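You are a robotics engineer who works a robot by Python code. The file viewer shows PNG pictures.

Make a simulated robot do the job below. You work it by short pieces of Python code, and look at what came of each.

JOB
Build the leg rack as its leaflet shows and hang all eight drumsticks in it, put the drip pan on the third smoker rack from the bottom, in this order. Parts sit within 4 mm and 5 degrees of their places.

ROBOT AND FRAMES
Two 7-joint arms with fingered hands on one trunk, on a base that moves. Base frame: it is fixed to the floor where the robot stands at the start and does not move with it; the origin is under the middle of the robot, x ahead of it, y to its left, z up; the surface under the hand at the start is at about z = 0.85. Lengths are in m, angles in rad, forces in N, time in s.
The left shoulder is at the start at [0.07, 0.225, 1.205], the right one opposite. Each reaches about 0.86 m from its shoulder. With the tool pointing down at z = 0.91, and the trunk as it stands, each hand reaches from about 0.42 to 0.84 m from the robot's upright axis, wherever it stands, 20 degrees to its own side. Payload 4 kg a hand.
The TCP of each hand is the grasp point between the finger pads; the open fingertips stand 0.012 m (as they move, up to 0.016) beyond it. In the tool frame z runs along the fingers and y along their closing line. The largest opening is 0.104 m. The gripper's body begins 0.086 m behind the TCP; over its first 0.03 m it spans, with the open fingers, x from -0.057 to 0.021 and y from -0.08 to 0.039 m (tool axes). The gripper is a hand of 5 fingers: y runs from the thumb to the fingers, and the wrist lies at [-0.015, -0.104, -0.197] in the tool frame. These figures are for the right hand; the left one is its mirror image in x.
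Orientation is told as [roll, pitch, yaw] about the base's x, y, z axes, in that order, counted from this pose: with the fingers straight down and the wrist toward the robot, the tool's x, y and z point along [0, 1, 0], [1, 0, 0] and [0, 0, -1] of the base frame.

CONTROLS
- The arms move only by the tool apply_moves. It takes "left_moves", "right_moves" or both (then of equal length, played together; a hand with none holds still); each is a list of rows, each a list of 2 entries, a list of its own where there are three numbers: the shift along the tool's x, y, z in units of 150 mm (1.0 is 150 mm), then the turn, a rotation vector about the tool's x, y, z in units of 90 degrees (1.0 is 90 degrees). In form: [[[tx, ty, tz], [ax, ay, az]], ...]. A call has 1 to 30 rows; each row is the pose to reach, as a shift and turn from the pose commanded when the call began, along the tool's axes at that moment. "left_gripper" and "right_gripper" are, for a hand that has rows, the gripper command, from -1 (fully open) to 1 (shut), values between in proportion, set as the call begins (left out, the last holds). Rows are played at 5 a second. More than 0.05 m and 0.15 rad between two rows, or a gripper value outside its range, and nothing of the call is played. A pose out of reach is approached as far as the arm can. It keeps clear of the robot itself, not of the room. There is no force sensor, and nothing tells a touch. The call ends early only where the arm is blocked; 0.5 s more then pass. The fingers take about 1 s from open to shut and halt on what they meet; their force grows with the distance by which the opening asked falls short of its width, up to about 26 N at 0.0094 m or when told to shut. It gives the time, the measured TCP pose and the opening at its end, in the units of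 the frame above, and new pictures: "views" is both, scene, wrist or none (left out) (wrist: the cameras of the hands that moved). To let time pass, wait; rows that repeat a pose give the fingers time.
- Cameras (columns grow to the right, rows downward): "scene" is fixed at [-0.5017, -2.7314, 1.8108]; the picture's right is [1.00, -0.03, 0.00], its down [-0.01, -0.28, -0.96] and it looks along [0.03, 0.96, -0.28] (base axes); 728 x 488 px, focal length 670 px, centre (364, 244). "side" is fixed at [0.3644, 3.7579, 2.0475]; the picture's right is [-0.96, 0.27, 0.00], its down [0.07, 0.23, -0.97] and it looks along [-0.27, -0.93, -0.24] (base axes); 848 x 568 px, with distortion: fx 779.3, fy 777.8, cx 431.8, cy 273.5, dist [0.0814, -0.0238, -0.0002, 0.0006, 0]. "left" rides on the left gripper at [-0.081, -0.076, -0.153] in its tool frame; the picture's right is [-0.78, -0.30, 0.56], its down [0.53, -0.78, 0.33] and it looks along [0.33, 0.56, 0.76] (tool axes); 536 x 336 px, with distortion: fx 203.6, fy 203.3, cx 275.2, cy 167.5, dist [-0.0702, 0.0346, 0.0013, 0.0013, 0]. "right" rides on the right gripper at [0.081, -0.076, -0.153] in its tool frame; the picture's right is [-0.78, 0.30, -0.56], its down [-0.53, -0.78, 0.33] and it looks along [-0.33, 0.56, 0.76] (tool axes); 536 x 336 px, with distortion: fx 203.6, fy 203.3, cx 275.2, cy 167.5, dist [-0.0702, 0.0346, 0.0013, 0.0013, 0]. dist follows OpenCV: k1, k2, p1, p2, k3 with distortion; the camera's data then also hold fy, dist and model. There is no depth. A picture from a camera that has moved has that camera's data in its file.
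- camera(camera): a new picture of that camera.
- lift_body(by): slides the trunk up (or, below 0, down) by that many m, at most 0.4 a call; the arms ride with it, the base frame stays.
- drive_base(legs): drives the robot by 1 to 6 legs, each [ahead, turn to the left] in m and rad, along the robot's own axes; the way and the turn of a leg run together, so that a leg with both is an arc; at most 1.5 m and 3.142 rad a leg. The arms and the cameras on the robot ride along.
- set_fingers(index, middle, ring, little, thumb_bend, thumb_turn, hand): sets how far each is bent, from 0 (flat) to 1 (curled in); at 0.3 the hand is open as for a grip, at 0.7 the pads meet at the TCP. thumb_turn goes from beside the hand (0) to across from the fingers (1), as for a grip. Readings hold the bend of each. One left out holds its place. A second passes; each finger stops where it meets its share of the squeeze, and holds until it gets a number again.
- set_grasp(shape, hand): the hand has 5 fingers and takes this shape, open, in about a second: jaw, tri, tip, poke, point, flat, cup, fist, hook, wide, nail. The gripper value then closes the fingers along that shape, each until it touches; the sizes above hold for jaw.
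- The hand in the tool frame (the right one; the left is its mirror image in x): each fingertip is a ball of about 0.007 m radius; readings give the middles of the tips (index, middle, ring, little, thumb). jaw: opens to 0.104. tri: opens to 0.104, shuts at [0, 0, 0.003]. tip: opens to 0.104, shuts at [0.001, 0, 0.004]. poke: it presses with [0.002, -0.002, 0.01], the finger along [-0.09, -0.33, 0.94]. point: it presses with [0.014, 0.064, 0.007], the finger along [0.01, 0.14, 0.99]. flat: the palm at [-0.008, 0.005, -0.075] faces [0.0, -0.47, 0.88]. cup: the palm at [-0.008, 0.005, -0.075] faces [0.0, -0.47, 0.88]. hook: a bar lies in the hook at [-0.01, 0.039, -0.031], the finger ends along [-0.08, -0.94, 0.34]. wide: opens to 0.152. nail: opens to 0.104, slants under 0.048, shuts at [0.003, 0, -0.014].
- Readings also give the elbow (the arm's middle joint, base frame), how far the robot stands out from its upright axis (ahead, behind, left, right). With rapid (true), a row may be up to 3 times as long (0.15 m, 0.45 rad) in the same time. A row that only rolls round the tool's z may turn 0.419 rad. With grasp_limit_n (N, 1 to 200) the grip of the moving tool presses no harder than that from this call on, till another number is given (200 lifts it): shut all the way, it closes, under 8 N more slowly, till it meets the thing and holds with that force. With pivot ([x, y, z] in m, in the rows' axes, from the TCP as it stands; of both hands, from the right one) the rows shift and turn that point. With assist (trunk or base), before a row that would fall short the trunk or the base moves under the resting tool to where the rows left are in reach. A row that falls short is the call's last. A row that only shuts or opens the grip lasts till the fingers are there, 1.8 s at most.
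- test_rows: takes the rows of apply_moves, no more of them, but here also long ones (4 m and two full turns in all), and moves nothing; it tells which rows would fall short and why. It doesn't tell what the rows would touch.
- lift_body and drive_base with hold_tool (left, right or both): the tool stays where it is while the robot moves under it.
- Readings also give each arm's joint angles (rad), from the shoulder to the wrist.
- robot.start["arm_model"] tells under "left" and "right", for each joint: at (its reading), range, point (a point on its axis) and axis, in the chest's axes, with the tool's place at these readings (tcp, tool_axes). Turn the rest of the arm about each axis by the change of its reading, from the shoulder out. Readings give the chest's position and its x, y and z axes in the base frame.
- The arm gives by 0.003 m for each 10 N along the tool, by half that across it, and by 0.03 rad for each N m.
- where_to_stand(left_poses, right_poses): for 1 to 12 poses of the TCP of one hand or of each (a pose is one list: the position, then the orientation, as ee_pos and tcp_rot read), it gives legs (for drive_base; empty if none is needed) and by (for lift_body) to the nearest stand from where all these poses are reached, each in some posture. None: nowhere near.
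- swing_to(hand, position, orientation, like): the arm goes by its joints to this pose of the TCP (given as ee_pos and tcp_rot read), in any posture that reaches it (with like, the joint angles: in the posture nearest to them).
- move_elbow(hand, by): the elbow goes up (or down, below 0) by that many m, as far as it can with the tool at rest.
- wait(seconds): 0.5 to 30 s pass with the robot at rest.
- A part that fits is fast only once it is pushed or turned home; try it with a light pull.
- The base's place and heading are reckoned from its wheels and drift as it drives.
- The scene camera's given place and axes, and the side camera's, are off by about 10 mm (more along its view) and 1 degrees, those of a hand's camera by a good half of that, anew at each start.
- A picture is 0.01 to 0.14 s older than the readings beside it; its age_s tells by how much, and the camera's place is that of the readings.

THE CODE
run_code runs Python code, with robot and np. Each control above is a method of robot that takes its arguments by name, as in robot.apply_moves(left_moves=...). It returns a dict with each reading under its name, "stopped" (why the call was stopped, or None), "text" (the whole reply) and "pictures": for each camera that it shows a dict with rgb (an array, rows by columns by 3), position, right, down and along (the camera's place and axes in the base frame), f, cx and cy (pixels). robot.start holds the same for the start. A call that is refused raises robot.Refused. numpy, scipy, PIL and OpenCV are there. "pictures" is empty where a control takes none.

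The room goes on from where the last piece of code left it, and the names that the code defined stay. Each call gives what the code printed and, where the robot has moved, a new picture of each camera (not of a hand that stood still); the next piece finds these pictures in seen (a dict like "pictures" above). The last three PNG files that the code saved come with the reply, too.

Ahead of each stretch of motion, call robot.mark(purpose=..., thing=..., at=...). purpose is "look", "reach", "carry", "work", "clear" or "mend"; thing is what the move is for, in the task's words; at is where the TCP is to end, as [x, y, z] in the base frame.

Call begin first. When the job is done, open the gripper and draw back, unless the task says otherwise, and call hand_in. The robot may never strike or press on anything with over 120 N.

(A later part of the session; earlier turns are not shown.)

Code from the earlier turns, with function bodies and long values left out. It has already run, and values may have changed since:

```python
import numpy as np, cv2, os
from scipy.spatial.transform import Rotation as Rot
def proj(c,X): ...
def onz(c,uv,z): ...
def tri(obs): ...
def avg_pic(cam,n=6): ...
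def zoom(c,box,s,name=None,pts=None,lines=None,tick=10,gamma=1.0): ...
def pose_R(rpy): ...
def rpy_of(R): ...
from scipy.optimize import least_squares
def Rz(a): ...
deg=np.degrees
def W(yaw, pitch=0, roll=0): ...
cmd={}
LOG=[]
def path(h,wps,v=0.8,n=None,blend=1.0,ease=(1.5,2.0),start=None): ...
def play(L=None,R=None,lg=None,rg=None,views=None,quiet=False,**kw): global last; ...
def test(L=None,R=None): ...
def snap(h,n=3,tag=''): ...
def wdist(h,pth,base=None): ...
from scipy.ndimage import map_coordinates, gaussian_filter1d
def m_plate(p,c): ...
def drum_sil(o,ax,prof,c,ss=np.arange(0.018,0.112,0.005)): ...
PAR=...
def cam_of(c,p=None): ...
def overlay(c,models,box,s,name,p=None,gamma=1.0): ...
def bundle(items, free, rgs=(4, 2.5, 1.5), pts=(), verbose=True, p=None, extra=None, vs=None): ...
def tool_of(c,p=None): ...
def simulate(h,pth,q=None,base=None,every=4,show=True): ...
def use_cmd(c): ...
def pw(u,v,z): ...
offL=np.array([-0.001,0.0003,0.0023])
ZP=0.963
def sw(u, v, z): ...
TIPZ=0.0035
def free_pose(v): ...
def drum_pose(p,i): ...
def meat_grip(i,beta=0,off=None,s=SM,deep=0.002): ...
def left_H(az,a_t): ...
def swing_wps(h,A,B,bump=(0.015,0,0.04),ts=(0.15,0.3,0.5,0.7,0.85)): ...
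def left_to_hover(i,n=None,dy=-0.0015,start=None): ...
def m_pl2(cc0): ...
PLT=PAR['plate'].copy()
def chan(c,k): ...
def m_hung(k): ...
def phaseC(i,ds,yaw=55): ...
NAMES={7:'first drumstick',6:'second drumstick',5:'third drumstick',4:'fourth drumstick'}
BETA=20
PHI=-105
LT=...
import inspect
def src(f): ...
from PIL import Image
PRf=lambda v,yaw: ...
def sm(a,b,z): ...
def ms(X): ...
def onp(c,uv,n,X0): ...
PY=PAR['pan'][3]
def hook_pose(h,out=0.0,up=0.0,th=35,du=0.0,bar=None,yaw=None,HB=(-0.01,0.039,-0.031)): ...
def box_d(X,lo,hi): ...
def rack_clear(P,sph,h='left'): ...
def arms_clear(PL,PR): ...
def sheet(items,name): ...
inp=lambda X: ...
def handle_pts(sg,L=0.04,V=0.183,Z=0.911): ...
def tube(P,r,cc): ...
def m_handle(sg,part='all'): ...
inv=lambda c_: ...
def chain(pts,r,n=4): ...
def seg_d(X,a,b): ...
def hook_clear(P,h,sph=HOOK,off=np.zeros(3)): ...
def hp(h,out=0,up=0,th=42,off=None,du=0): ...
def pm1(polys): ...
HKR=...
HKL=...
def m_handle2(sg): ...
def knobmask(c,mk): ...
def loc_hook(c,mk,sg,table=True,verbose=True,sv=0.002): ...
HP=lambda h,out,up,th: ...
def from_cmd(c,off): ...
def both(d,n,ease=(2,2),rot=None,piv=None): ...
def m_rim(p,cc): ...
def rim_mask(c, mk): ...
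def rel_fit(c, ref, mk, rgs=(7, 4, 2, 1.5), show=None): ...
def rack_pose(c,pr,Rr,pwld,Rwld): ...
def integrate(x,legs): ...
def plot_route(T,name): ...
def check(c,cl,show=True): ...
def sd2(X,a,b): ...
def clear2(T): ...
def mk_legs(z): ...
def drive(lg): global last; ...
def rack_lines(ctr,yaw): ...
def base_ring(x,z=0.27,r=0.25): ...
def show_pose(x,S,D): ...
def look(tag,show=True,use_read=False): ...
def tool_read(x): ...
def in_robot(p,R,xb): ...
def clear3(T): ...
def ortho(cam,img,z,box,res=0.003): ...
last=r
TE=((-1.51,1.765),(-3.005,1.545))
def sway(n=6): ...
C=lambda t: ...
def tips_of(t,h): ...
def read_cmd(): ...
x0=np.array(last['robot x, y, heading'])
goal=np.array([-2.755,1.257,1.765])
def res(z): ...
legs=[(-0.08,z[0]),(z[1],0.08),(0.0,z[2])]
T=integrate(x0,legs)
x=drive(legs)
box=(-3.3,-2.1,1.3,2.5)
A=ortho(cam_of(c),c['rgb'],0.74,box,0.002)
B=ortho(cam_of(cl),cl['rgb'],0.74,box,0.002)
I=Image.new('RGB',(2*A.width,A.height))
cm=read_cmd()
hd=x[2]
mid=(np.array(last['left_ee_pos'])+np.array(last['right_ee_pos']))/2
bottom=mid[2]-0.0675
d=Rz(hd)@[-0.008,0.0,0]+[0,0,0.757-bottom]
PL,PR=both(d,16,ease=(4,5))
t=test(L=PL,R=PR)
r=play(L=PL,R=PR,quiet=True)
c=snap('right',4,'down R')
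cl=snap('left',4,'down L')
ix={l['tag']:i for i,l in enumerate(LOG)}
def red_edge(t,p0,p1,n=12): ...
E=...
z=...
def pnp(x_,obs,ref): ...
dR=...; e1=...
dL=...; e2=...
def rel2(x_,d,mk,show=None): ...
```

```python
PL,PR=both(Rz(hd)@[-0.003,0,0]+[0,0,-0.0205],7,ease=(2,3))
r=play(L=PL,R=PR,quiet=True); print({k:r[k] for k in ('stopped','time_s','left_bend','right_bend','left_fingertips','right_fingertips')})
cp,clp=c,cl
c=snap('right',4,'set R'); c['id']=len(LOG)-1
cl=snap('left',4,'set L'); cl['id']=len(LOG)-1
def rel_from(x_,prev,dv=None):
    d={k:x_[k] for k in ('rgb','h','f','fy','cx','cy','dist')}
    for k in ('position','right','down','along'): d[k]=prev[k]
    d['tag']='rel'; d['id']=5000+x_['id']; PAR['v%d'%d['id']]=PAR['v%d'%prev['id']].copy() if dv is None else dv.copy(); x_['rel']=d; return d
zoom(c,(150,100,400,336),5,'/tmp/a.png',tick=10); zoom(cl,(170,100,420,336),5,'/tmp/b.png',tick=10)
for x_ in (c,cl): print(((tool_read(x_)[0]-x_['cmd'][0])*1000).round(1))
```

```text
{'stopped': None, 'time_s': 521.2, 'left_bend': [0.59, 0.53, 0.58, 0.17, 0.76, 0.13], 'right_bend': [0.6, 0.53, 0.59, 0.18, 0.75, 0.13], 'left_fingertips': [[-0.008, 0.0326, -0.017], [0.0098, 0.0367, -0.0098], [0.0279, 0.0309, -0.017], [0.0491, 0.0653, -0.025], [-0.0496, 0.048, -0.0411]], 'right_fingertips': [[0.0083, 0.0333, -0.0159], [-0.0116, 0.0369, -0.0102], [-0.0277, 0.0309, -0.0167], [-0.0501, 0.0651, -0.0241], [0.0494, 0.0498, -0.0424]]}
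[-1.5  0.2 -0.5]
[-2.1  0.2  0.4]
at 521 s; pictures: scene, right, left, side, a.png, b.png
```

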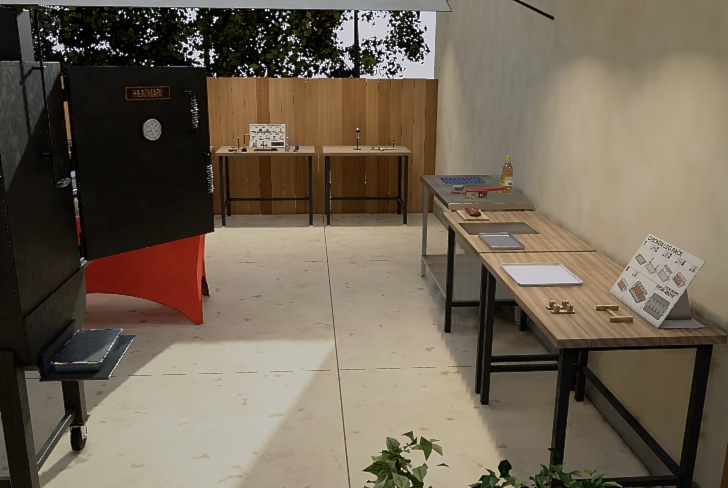

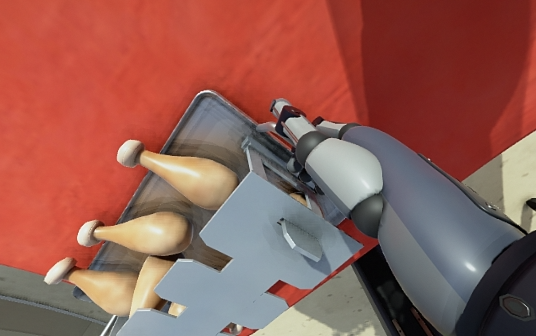

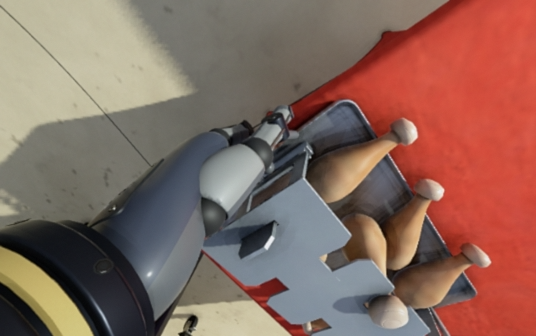

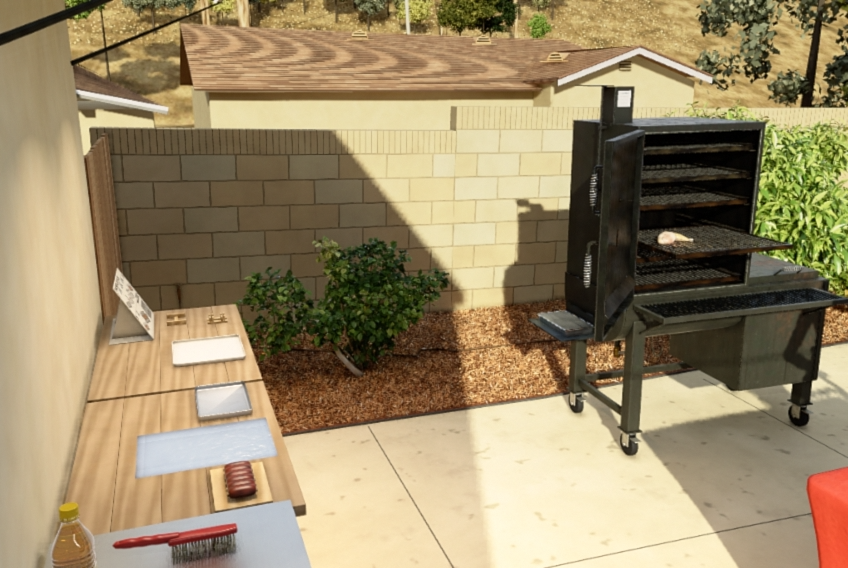

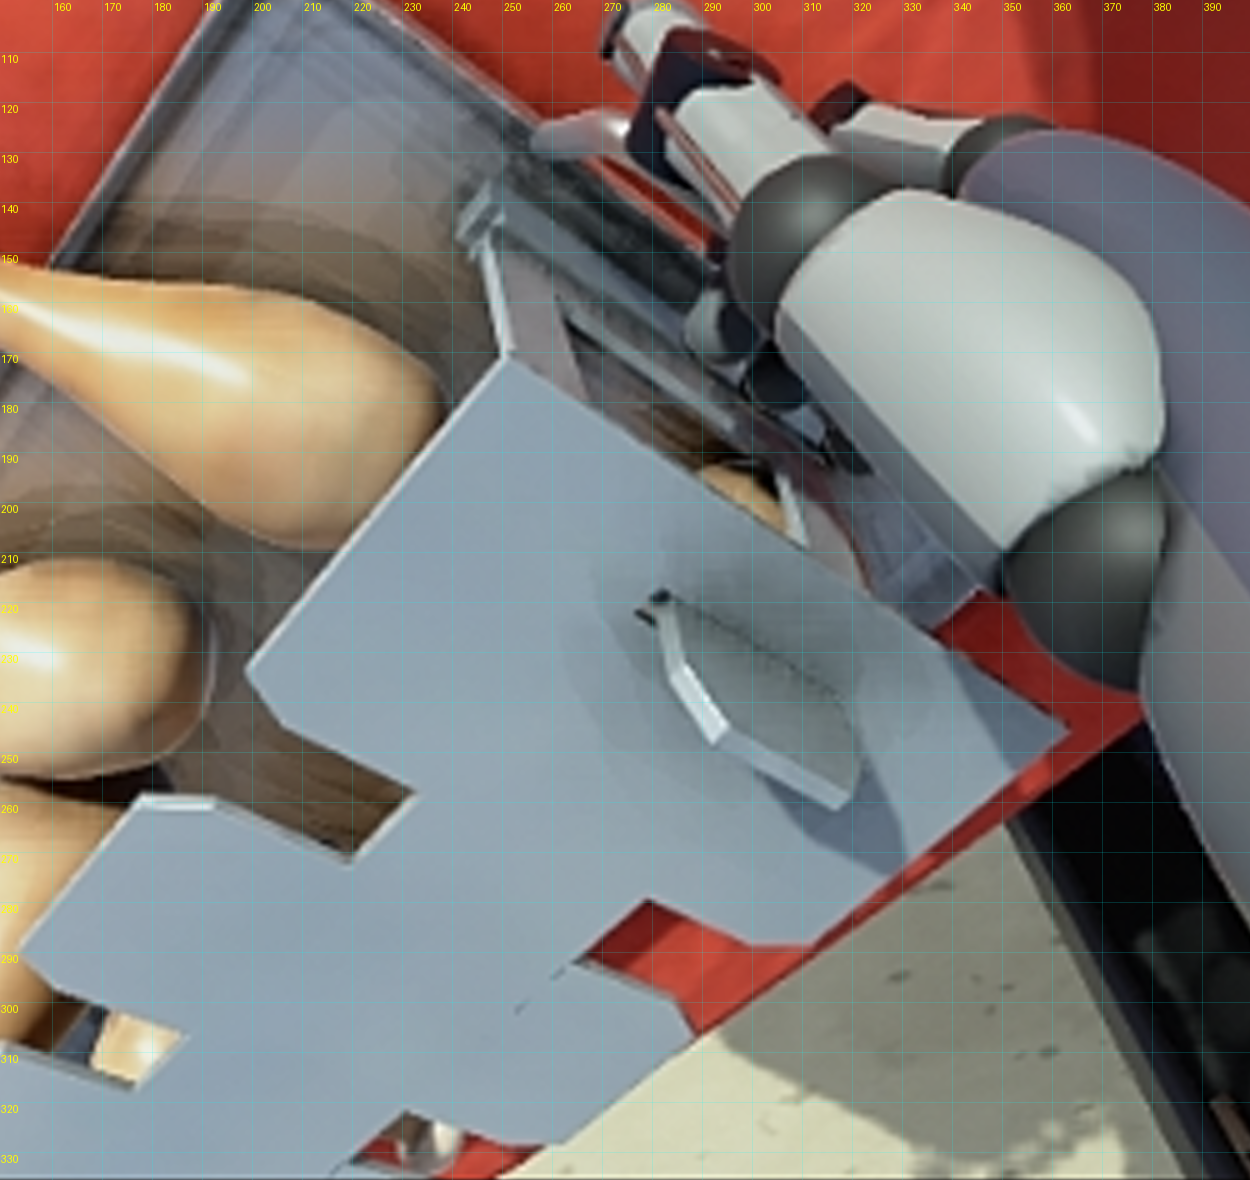

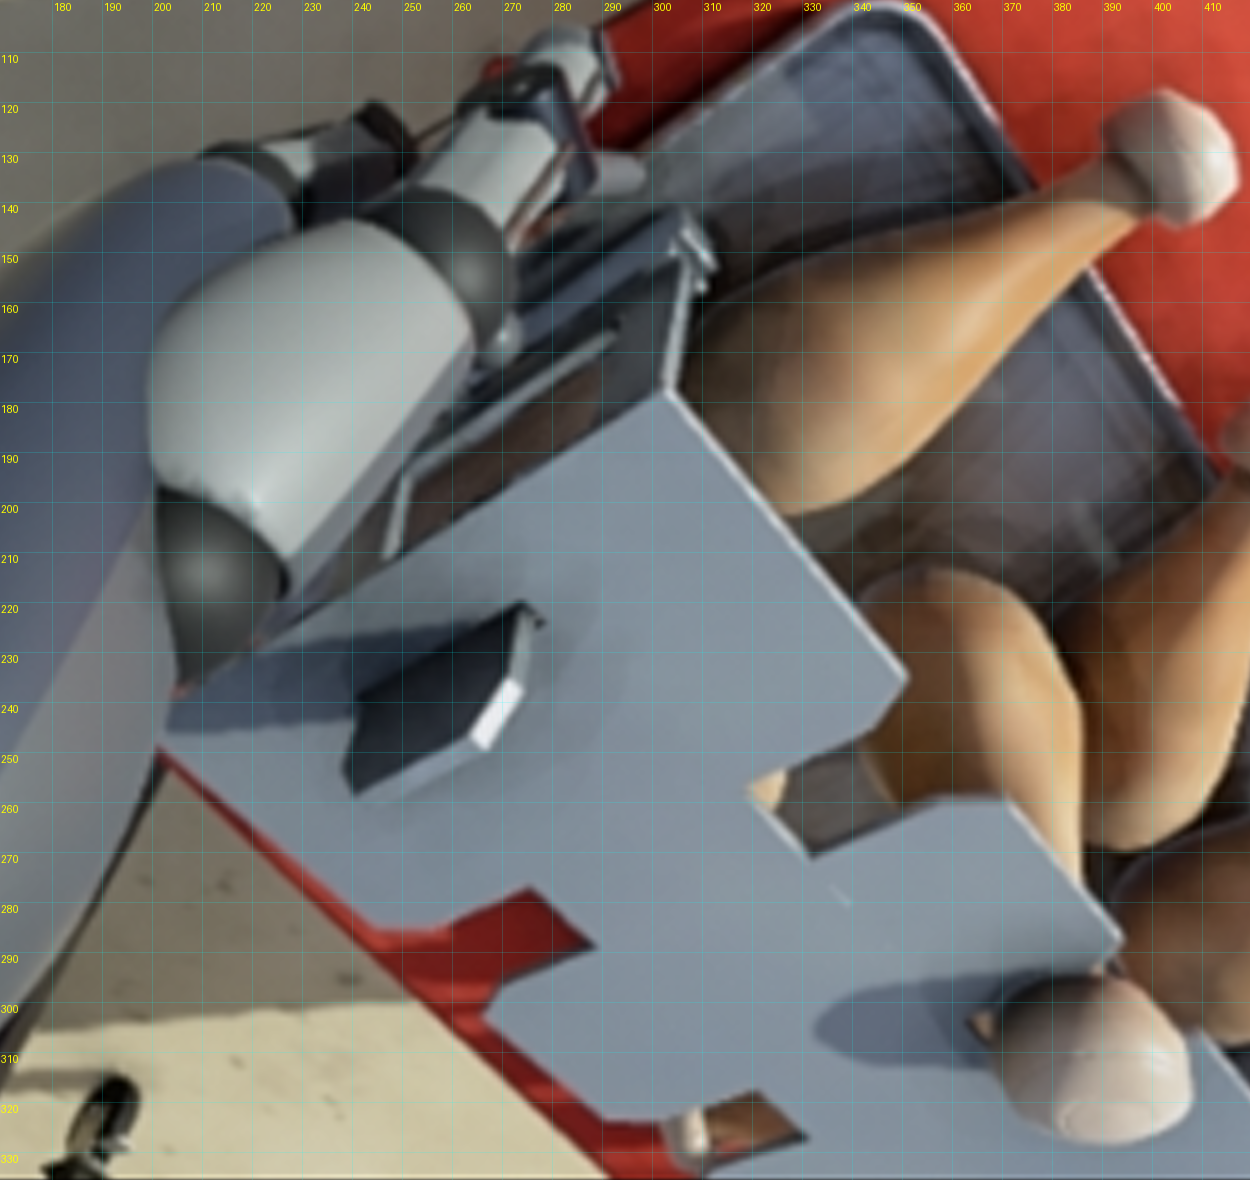

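```python
dR,e1=pnp(c,[(sw(0.05,-0.165,ZP),(251,171.5)),(sw(-0.05,-0.165,ZP),(363.5,246)),(sw(0.0202,-0.096-0.0089,ZP),(232,258)),(sw(0.0202,-0.096+0.0089,ZP),(219.5,272.5)),(sw(-0.0202,-0.096-0.0089,ZP),(279,279.3)),(sw(-0.0202,-0.096+0.0089,ZP),(264,292))],159)
dL,e2=pnp(cl,[(sw(0.05,0.165,ZP),(303,178)),(sw(-0.05,0.165,ZP),(201,249)),(sw(0.0202,0.096+0.0089,ZP),(319,257)),(sw(0.0202,0.096-0.0089,ZP),(332,272)),(sw(-0.0202,0.096-0.0089,ZP),(288.5,289)),(sw(-0.0202,0.096+0.0089,ZP),(275.5,277))],160)
print(e1,e2)
c1_,A1=rel2(c,dR,HKR,'/tmp/a.png'); c2_,A2=rel2(cl,dL,HKL,'/tmp/b.png')
for x_,d in ((c,dR),(cl,dL)):
    pr,Rr=tool_of(d); print(hook_clear([(pr,Rr)],x_['h']),'theta',deg(np.arccos(-Rr[2,2])).round(1))
```

```text
1.2931999377828447 1.626954245906063
{5185: (105, 0.36)} []
v5185 [ 0.0172 -0.0042  0.0084  0.0501  0.0524  0.0284] sd [0.3 0.3 0.2 1.7 1.4 1. ]
set R centre [-2.848   1.7615  0.7417] far side up -0.47 left side up 0.22 yaw 1.7669 bar in tool [ 0.0025  0.0365 -0.0365]
{5186: (104, 0.27)} []
v5186 [-0.0117 -0.0068  0.0084  0.0435 -0.0455 -0.0338] sd [0.3 0.3 0.2 1.4 1.1 1. ]
set L centre [-2.8508  1.7616  0.7433] far side up -0.44 left side up -0.22 yaw 1.7701 bar in tool [ 0.0031  0.0356 -0.0376]
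[[ 2  1  3 10 23]] theta 52.4
[[  6   4   3   9 412]] theta 52.0
at 521 s; pictures: a.png, b.png
```

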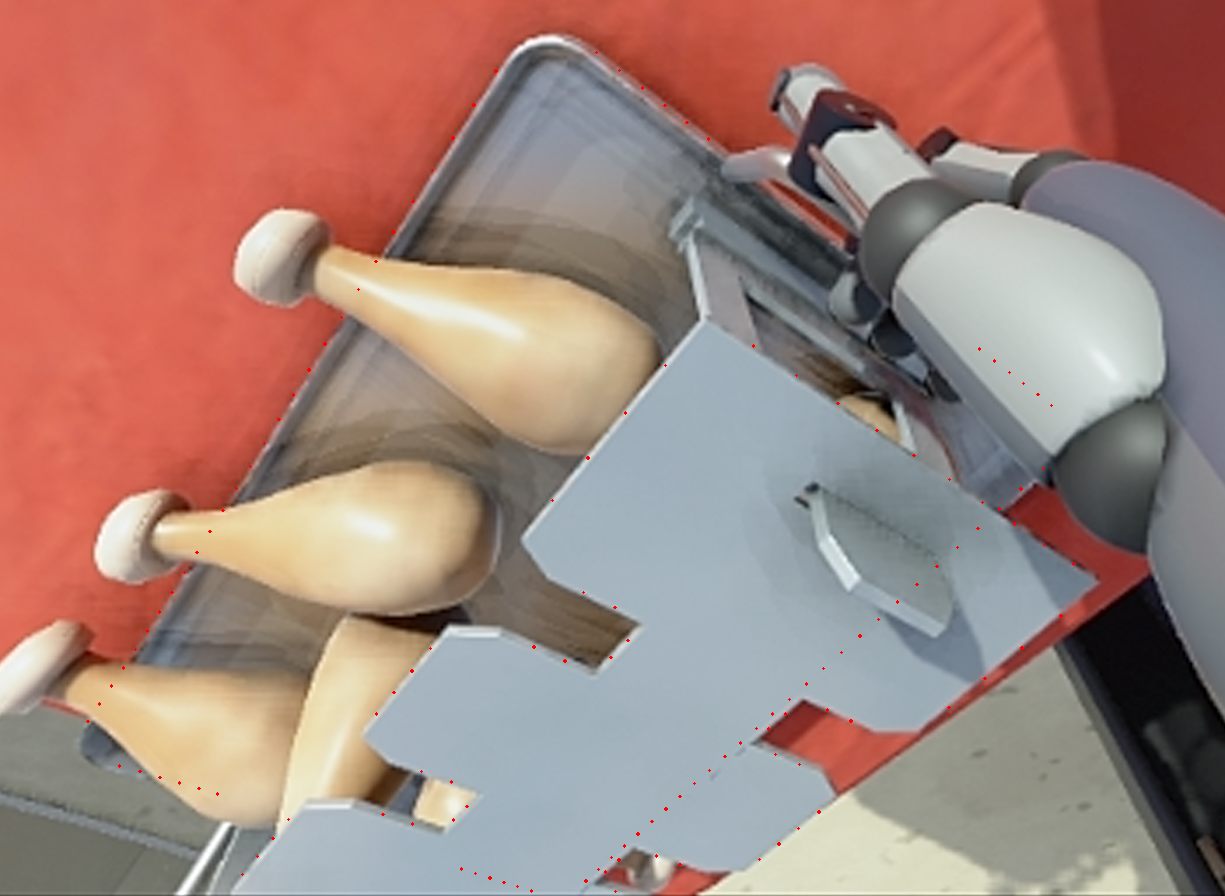

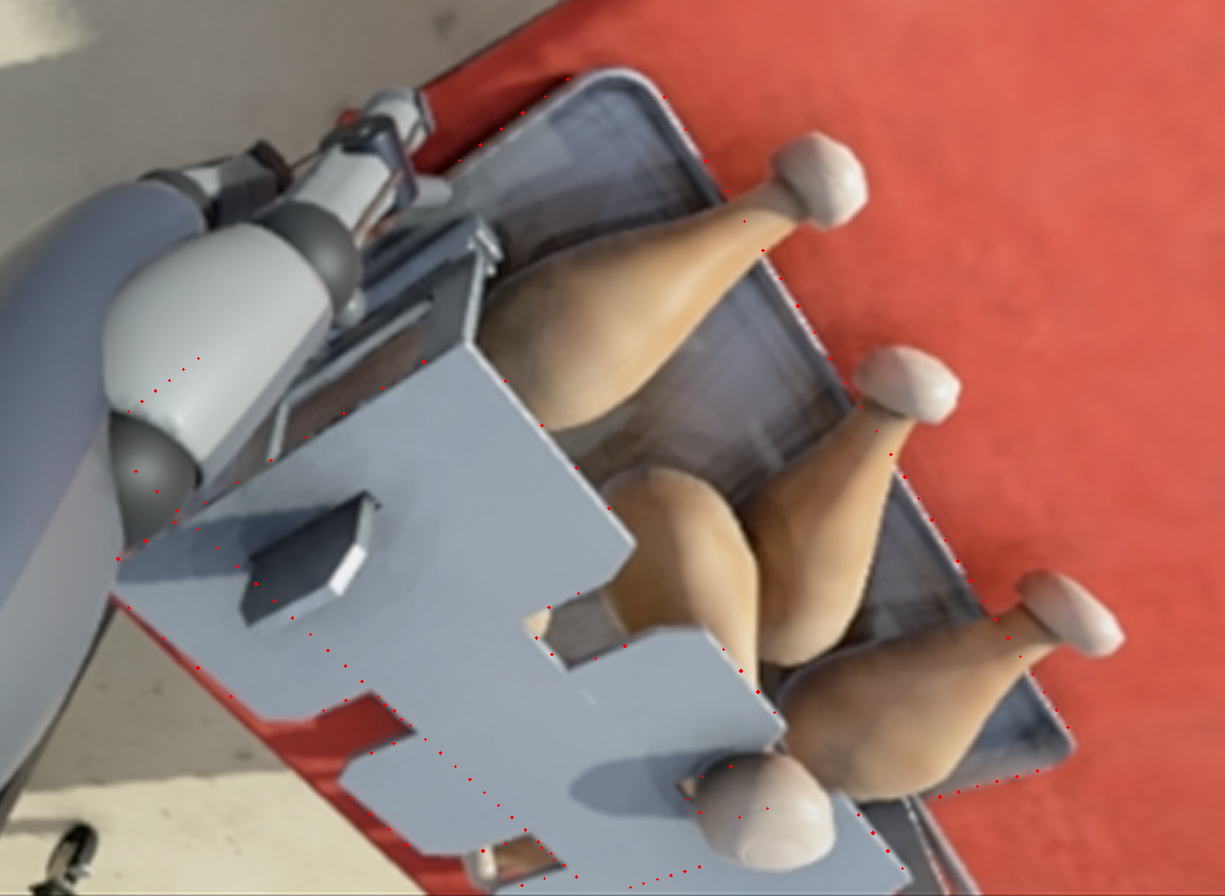

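```python
real=robot
class Frame:
    def __init__(s,yaw,o_odom,o_virt): s.set(yaw,o_odom,o_virt)
    def set(s,yaw,o_odom,o_virt): s.a=yaw; s.Q=Rz(yaw); s.t=np.array(o_virt)-s.Q@np.array(o_odom)
    def P(s,p): return s.Q@np.array(p,float)+s.t
    def inv(s,p): return s.Q.T@(np.array(p,float)-s.t)
    def res(s,r):
        if not isinstance(r,dict): return r
        r=dict(r)
        for k in list(r):
            if k.endswith('_ee_pos') or k.endswith('_elbow') or k=='chest position': r[k]=s.P(r[k]).round(4).tolist()
            elif k.endswith('_tcp_rot'): r[k]=list(map(float,rpy_of(s.Q@pose_R(r[k]))))
            elif k=='chest axes': r[k]=(np.array(r[k])@s.Q.T).tolist()
            elif k=='robot x, y, heading': r[k]=[*s.P([r[k][0],r[k][1],0])[:2].round(4),(r[k][2]+s.a+np.pi)%(2*np.pi)-np.pi]
        if r.get('pictures'):
            r['pictures']={n:dict(p,position=s.P(p['position']),**{a:s.Q@np.array(p[a]) for a in ('right','down','along')}) for n,p in r['pictures'].items()}
        return r
class Proxy:
    def __init__(s,rb,F): s._rb=rb; s.F=F; s.Refused=rb.Refused; s.start=rb.start
    def mark(s,purpose,thing,at): return s._rb.mark(purpose=purpose,thing=thing,at=list(map(float,s.F.inv(at))))
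    def __getattr__(s,n):
        assert n not in ('swing_to','where_to_stand')
        f=getattr(s._rb,n); return lambda **kw: s.F.res(f(**kw))
FV=Frame(PY-1.7685,[-2.8494,1.7615,0.7425],[0.7085+0.003,0.3015-0.001,0.852]); PX=Proxy(real,FV)
robot=PX; last=FV.res(last)
for h in cmd: cmd[h]=(FV.P(cmd[h][0]),FV.Q@cmd[h][1])
BASE=(last['chest position'][0],last['chest position'][1],last['robot x, y, heading'][2],last['chest position'][2]); print(BASE,last['robot x, y, heading'])
for x_,d in ((c,dR),(cl,dL)):
    pr,Rr=tool_of(d); print(((pr-cmd[x_['h']][0])*1000).round(1),deg(Rot.from_matrix(Rr@cmd[x_['h']][1].T).as_rotvec()).round(2))
print('paper',FV.P([-2.4765,1.8325,1.074]).round(3),'tub',FV.P([-2.445,2.0,0.74]).round(3),'corner',FV.P([-3.005,1.54,0.74]).round(3))
import types
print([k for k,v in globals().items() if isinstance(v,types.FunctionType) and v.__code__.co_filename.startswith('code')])
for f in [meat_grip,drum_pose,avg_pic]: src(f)
```

```text
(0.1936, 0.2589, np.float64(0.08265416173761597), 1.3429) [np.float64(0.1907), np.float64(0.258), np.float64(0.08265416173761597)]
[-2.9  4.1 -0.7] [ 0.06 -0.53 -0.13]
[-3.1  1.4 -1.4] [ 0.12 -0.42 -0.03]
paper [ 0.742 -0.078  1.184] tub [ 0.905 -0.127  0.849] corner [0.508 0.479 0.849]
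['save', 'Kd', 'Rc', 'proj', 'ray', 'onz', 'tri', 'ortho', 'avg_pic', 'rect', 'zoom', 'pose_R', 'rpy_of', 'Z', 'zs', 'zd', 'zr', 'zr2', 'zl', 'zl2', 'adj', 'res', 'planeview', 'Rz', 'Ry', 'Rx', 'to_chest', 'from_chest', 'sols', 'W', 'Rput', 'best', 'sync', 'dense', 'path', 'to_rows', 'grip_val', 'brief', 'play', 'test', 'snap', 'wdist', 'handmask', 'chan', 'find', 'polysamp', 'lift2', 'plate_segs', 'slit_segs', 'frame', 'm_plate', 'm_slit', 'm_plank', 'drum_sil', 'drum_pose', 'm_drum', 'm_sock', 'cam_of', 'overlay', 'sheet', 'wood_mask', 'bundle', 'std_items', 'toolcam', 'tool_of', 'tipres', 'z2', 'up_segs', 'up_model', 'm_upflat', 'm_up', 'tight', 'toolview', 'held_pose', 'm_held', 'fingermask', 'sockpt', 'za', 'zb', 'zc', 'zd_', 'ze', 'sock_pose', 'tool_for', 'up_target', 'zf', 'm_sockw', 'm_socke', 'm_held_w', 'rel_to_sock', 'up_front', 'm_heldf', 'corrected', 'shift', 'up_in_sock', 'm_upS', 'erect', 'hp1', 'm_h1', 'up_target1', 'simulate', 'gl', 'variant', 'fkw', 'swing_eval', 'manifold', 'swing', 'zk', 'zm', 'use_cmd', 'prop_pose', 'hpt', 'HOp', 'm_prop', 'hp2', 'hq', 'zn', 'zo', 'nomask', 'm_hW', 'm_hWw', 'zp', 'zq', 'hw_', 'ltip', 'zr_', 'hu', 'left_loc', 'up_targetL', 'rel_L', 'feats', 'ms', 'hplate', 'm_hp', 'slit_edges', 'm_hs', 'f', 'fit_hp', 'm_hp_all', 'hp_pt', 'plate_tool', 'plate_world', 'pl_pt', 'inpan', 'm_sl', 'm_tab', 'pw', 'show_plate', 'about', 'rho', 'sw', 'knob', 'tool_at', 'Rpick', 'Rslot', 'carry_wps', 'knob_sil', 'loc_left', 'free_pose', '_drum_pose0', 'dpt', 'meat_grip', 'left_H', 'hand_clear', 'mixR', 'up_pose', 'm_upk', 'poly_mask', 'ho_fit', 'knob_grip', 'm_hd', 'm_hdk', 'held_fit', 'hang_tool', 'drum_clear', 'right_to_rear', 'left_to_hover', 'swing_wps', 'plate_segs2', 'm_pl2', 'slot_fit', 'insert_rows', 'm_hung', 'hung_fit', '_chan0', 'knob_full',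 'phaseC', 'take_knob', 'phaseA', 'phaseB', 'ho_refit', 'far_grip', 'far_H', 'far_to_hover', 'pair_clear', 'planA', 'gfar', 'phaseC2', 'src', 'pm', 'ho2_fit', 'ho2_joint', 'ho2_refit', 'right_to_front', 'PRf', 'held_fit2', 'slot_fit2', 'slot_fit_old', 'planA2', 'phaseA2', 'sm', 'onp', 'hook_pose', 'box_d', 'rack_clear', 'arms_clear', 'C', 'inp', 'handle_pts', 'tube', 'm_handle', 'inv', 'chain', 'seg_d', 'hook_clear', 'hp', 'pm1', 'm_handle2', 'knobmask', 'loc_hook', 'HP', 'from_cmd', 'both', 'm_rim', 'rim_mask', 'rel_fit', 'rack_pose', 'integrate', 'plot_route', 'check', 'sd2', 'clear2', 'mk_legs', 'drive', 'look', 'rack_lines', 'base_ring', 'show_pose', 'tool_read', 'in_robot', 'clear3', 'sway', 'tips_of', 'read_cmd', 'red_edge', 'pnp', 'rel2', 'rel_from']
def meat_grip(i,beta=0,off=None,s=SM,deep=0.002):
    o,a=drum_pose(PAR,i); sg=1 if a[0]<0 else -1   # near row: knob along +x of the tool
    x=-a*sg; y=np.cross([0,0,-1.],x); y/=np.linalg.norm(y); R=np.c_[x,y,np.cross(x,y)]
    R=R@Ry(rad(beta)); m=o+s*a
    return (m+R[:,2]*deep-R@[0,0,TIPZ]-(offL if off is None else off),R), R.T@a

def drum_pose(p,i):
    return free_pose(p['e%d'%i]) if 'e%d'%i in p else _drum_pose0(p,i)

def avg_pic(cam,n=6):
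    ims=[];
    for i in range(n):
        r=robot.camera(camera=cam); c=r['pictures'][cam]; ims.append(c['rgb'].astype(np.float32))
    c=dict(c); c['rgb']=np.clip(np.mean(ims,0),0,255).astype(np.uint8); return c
at 521 s; pictures: none, as the robot has not moved
```

```python
print(robot is PX)
robot=PX
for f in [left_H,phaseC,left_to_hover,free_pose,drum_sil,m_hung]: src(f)
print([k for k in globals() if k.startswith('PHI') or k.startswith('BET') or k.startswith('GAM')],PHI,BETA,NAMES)
CR,CL=cam_of(dR),cam_of(dL)
for a,b in (((130,153),(404,131)),((90,233),(430,190)),((60,271),(476,255))):
    pass
# knob centres: right picture lists right,middle,left; left picture lists left,middle,right
for nm,a,b in (('right',(130.5,153),(476,255)),('middle',(90,233),(430,190)),('left',(60,271),(404,131))):
    X,e=tri([(CR,a),(CL,b)]); print(nm,inp(X),e)
```

```text
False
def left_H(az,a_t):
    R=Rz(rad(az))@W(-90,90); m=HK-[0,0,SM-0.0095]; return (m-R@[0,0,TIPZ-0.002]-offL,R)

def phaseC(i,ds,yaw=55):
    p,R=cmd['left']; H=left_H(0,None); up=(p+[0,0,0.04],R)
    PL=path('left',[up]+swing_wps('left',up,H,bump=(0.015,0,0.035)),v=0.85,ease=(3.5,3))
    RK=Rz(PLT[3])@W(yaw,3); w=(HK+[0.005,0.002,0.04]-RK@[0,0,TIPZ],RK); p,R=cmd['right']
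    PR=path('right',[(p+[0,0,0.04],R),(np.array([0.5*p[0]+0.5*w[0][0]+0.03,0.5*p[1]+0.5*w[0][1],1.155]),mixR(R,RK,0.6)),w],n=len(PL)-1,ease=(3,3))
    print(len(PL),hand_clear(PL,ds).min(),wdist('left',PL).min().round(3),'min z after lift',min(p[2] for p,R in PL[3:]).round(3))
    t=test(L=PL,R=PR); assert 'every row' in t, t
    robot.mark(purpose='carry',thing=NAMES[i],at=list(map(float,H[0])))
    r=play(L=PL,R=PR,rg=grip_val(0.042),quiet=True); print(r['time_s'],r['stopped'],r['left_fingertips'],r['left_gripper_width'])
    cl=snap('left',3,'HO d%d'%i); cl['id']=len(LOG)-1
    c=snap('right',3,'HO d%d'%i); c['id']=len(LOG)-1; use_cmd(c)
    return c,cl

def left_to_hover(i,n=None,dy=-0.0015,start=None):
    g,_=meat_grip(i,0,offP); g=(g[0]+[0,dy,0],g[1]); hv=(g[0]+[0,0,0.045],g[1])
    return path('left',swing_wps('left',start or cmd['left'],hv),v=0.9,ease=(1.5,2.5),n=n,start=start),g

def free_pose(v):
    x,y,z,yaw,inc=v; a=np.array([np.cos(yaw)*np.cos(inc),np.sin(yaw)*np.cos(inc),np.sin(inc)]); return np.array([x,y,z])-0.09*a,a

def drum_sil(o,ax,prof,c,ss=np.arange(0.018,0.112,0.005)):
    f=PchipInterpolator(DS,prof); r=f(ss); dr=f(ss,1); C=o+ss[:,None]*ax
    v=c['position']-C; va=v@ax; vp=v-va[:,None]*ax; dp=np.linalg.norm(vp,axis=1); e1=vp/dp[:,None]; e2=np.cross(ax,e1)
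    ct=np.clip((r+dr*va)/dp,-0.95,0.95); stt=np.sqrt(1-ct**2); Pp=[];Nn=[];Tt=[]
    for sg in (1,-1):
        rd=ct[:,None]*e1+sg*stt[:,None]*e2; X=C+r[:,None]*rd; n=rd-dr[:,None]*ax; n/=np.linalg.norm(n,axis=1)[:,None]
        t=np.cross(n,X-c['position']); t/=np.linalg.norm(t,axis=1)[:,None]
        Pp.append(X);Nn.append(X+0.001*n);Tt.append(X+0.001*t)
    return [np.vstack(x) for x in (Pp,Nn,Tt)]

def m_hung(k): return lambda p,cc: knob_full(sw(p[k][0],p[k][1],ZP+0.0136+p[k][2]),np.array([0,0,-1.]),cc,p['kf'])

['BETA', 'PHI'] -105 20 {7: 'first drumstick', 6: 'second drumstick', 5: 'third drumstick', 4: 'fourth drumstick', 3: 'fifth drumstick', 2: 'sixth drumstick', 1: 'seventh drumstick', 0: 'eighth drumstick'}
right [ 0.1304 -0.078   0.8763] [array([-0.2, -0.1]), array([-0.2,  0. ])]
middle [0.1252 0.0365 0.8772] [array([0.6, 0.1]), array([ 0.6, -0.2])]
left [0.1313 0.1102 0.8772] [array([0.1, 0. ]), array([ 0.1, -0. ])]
at 521 s; pictures: none, as the robot has not moved
```

```python
robot=PX
for fn in [play,test,avg_pic]:
    exec(inspect.getsource(fn).replace('robot.','PX.'),globals())
print('near knobs',[inp(onz(cam_of(d),uv,0.876))[:2] for d,uv in ((cp['rel'],(342,257)),(cp['rel'],(238,322)),(clp['rel'],(305,324)),(clp['rel'],(258,280)))])
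OFF={'left':np.array([-0.0031,0.0014,-0.0010]),'right':np.array([-0.0029,0.0035,-0.0007])}
ex=[(0.003,-0.009,48),(0.012,-0.0105,41),(0.021,-0.0105,35),(0.037,-0.007,32),(0.038,0.03,30),(0.03,0.12,30)]
PE={h:path(h,[hp(h,*a,off=OFF[h],du=du) for a,du in zip(ex,(-0.004,-0.002,0,0,0,-0.01))],n=14,ease=(4,2.5),blend=0.15) for h in cmd}
for h in PE: print(h); print(hook_clear(PE[h],h,off=OFF[h]).T[:4])
HK3=np.array([0.60,0.272,1.115])
RK=Rz(PLT[3])@W(55,3); w=(HK3+[0,0,0.04]-RK@[0,0,TIPZ],RK)
PR=path('right',swing_wps('right',PE['right'][-1],w,bump=(-0.02,0,0.02)),v=0.95,start=PE['right'][-1]); print(len(PR),wdist('right',PR).round(2)); q=simulate('right',PE['right']+PR,base=BASE,every=8)
Rl=Rz(PY)@W(-90,35); hvl=(pw(-0.085,0.085,0.945),Rl)
mid=(pw(-0.07,0.22,1.05),Rz(PY)@W(0,20))
PL=path('left',swing_wps('left',PE['left'][-1],mid,bump=(0,0,0))+swing_wps('left',mid,hvl,bump=(-0.02,0,0.02)),v=0.95,start=PE['left'][-1]); print(len(PL),wdist('left',PL).round(2),rack_clear(PL,LT)); q=simulate('left',PE['left']+PL,base=BASE,every=8)
print(arms_clear(PL,PR))
```

```text
near knobs [array([-0.142 , -0.1005]), array([-0.1111,  0.1007]), array([-0.1295, -0.0999]), array([-0.1225,  0.027 ])]
left
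[[  6   7   6   6   5   6  11  10  18  35  55  76  89  93]
 [  5   6   8  10  12  14  20  23  34  50  68  87  98 102]
 [  4   5   8  12  12  13  21  33  38  31  31  40  47  49]
 [  9  10  10  12  13  15  21  43  64  83 104 124 137 141]]
right
[[  3   5   6   6   5   6  11  10  18  35  55  76  89  93]
 [  3   4   7  10  12  14  20  23  34  50  68  86  98 102]
 [  4   6   8  12  12  13  20  33  39  31  31  40  47  49]
 [ 10  10  11  12  13  15  21  42  64  83 103 124 137 141]]
20 [0.44 0.43 0.42 0.41 0.39 0.38 0.37 0.36 0.35 0.35 0.34 0.33 0.33 0.32 0.31 0.31 0.31 0.3  0.3  0.3 ]
0 [ 0.99  0.74 -1.41  1.53  1.34 -1.14  2.31] dq 0.01 e 0.0 elb [ 0.51 -0.15  1.2 ]
8 [ 1.15  0.67 -1.52  1.57  1.16 -1.46  2.5 ] dq 0.06 e 0.0 elb [ 0.54 -0.13  1.23]
16 [ 1.32  0.74 -1.48  1.85  1.19 -1.61  2.35] dq 0.09 e 0.0 elb [ 0.55 -0.15  1.28]
24 [ 1.47  0.77 -1.52  2.16  1.04 -1.41  1.59] dq 0.1 e 0.0 elb [ 0.55 -0.15  1.32]
32 [ 1.57  0.71 -1.53  2.29  1.13 -1.1   0.75] dq 0.09 e 0.0 elb [ 0.56 -0.14  1.34]
33 [ 1.57  0.71 -1.53  2.3   1.14 -1.09  0.72] dq 0.03 e 0.0 elb [ 0.56 -0.14  1.34]
26 [0.44 0.43 0.41 0.39 0.38 0.36 0.34 0.33 0.31 0.3  0.28 0.27 0.26 0.25 0.25 0.26 0.26 0.26 0.27 0.28 0.29 0.3  0.32 0.33 0.34 0.35] [26. 38. 40. 37. 37. 40. 44. 49. 55. 61. 67. 73. 78. 75. 68. 64. 59. 52. 43. 33. 24. 14.  7. 11. 14. 15.]
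0 [ 0.81  0.68 -1.14  1.53  1.2  -1.28  2.29] dq 0.01 e 0.0 elb [0.43 0.7  1.16]
8 [ 0.97  0.63 -1.26  1.58  1.02 -1.61  2.47] dq 0.06 e 0.0 elb [0.46 0.69 1.19]
16 [ 1.08  0.77 -1.28  1.89  0.96 -1.73  2.35] dq 0.08 e 0.0 elb [0.45 0.72 1.23]
24 [ 1.09  1.09 -1.59  2.35  0.24 -1.41  1.78] dq 0.1 e 0.0 elb [0.37 0.78 1.26]
32 [ 1.16  1.07 -1.85  2.4  -0.11 -0.95  1.07] dq 0.1 e 0.0 elb [0.38 0.78 1.27]
39 [ 1.33  0.81 -2.15  2.12 -0.04 -0.54  0.52] dq 0.02 e 0.0 elb [0.46 0.73 1.28]
[244. 245. 247. 228. 210. 195. 181. 170. 163. 159. 157. 158. 162. 164. 165. 162. 133. 110.  98.  93.  94.  92.  92.  98. 104. 106.]
at 521 s; pictures: none, as the robot has not moved
```

```python
robot=PX
hvl=(pw(-0.125,0.085,0.955),Rl); mid=(pw(-0.015,0.215,1.06),Rz(PY)@W(0,12))
EXW={h:[hp(h,*a,off=OFF[h],du=du) for a,du in zip(ex,(-0.004,-0.002,0,0,0,0))] for h in cmd}
PE={h:path(h,EXW[h],n=12,ease=(4,1),blend=0.15) for h in cmd}
PL2=path('left',swing_wps('left',PE['left'][-1],mid,bump=(0,0,0))+swing_wps('left',mid,hvl,bump=(0.0,0,0.025)),v=0.95,start=PE['left'][-1],ease=(1.2,2.5))
PR2=path('right',swing_wps('right',PE['right'][-1],w,bump=(-0.01,0,0.02)),n=len(PL2)-2,start=PE['right'][-1],ease=(1.2,2.5))
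PL=PE['left']+PL2; PR=PE['right']+PR2
print(len(PL),wdist('left',PL).min(),wdist('right',PR).min(),arms_clear(PL,PR).min()); print(hook_clear(PL,'left',off=OFF['left']).min(1)); print(hook_clear(PR,'right',off=OFF['right'])[:,:4].min(1))
t=test(L=PL,R=PR); assert 'every row' in t, t
assert hook_clear(PL,'left',off=OFF['left'])[12:].min()>12
robot.mark(purpose='mend',thing='fallen drumsticks',at=hvl[0])
r=play(L=PL,R=PR,quiet=True); print(r['time_s'],r['stopped'],r['left_joint angles'],r['right_joint angles'])
assert not r['stopped']
r=robot.set_grasp(shape='tri',hand='left'); r=robot.set_grasp(shape='tri',hand='right'); last=r; print(r['time_s'],r['left_fingertips'],r['right_fingertips'])
c=snap('right',4,'near look R'); c['id']=len(LOG)-1; use_cmd(c)
cl=snap('left',4,'near look L'); cl['id']=len(LOG)-1; from_cmd(cl,offL)
zoom(c,(100,60,400,336),4,'/tmp/a.png',tick=20); zoom(cl,(150,60,536,336),3.4,'/tmp/b.png',tick=20)
```

```text
38 0.28967354580499455 0.29950942705785977 84.0
[  4   5   6   6   5   8  10  16  31  31  43  49  54  66  76  85  92  98 102 105 107 108 108 108 107 102  96  90  84  78  70  59  48  41  44  46  51
  54]
[  3   5   6   6   5   7  10  15  31  31  43  49  51  55  59  64  69  75  82  89  97 105 114 122 129 136 142 149 155 160 165 169 174 179 183 184]
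Traceback (most recent call last):
  File "code231", line 9, in <module>
    t=test(L=PL,R=PR); assert 'every row' in t, t
                              ^^^^^^^^^^^^^^^^
AssertionError: left hand would fall short: row 28, 29, 30 (row 28: joint 6, 7 at its end (1 is at the shoulder); short by 0.007 m and 2.042 rad; another posture of the arm reaches the last pose; with assist the robot looks for a place from which the rows are in reach)
left fingertips at the last pose, as now bent (base frame): [[-2.874, 1.609, 0.855], [-2.873, 1.629, 0.859], [-2.881, 1.639, 0.875], [-2.851, 1.658, 0.895], [-2.85, 1.566, 0.851]]
right fingertips at the last pose, as now bent (base frame): [[-2.843, 1.659, 1.066], [-2.839, 1.678, 1.061], [-2.826, 1.691, 1.067], [-2.848, 1.724, 1.078], [-2.874, 1.626, 1.09]]
at 521 s; pictures: scene, side
```

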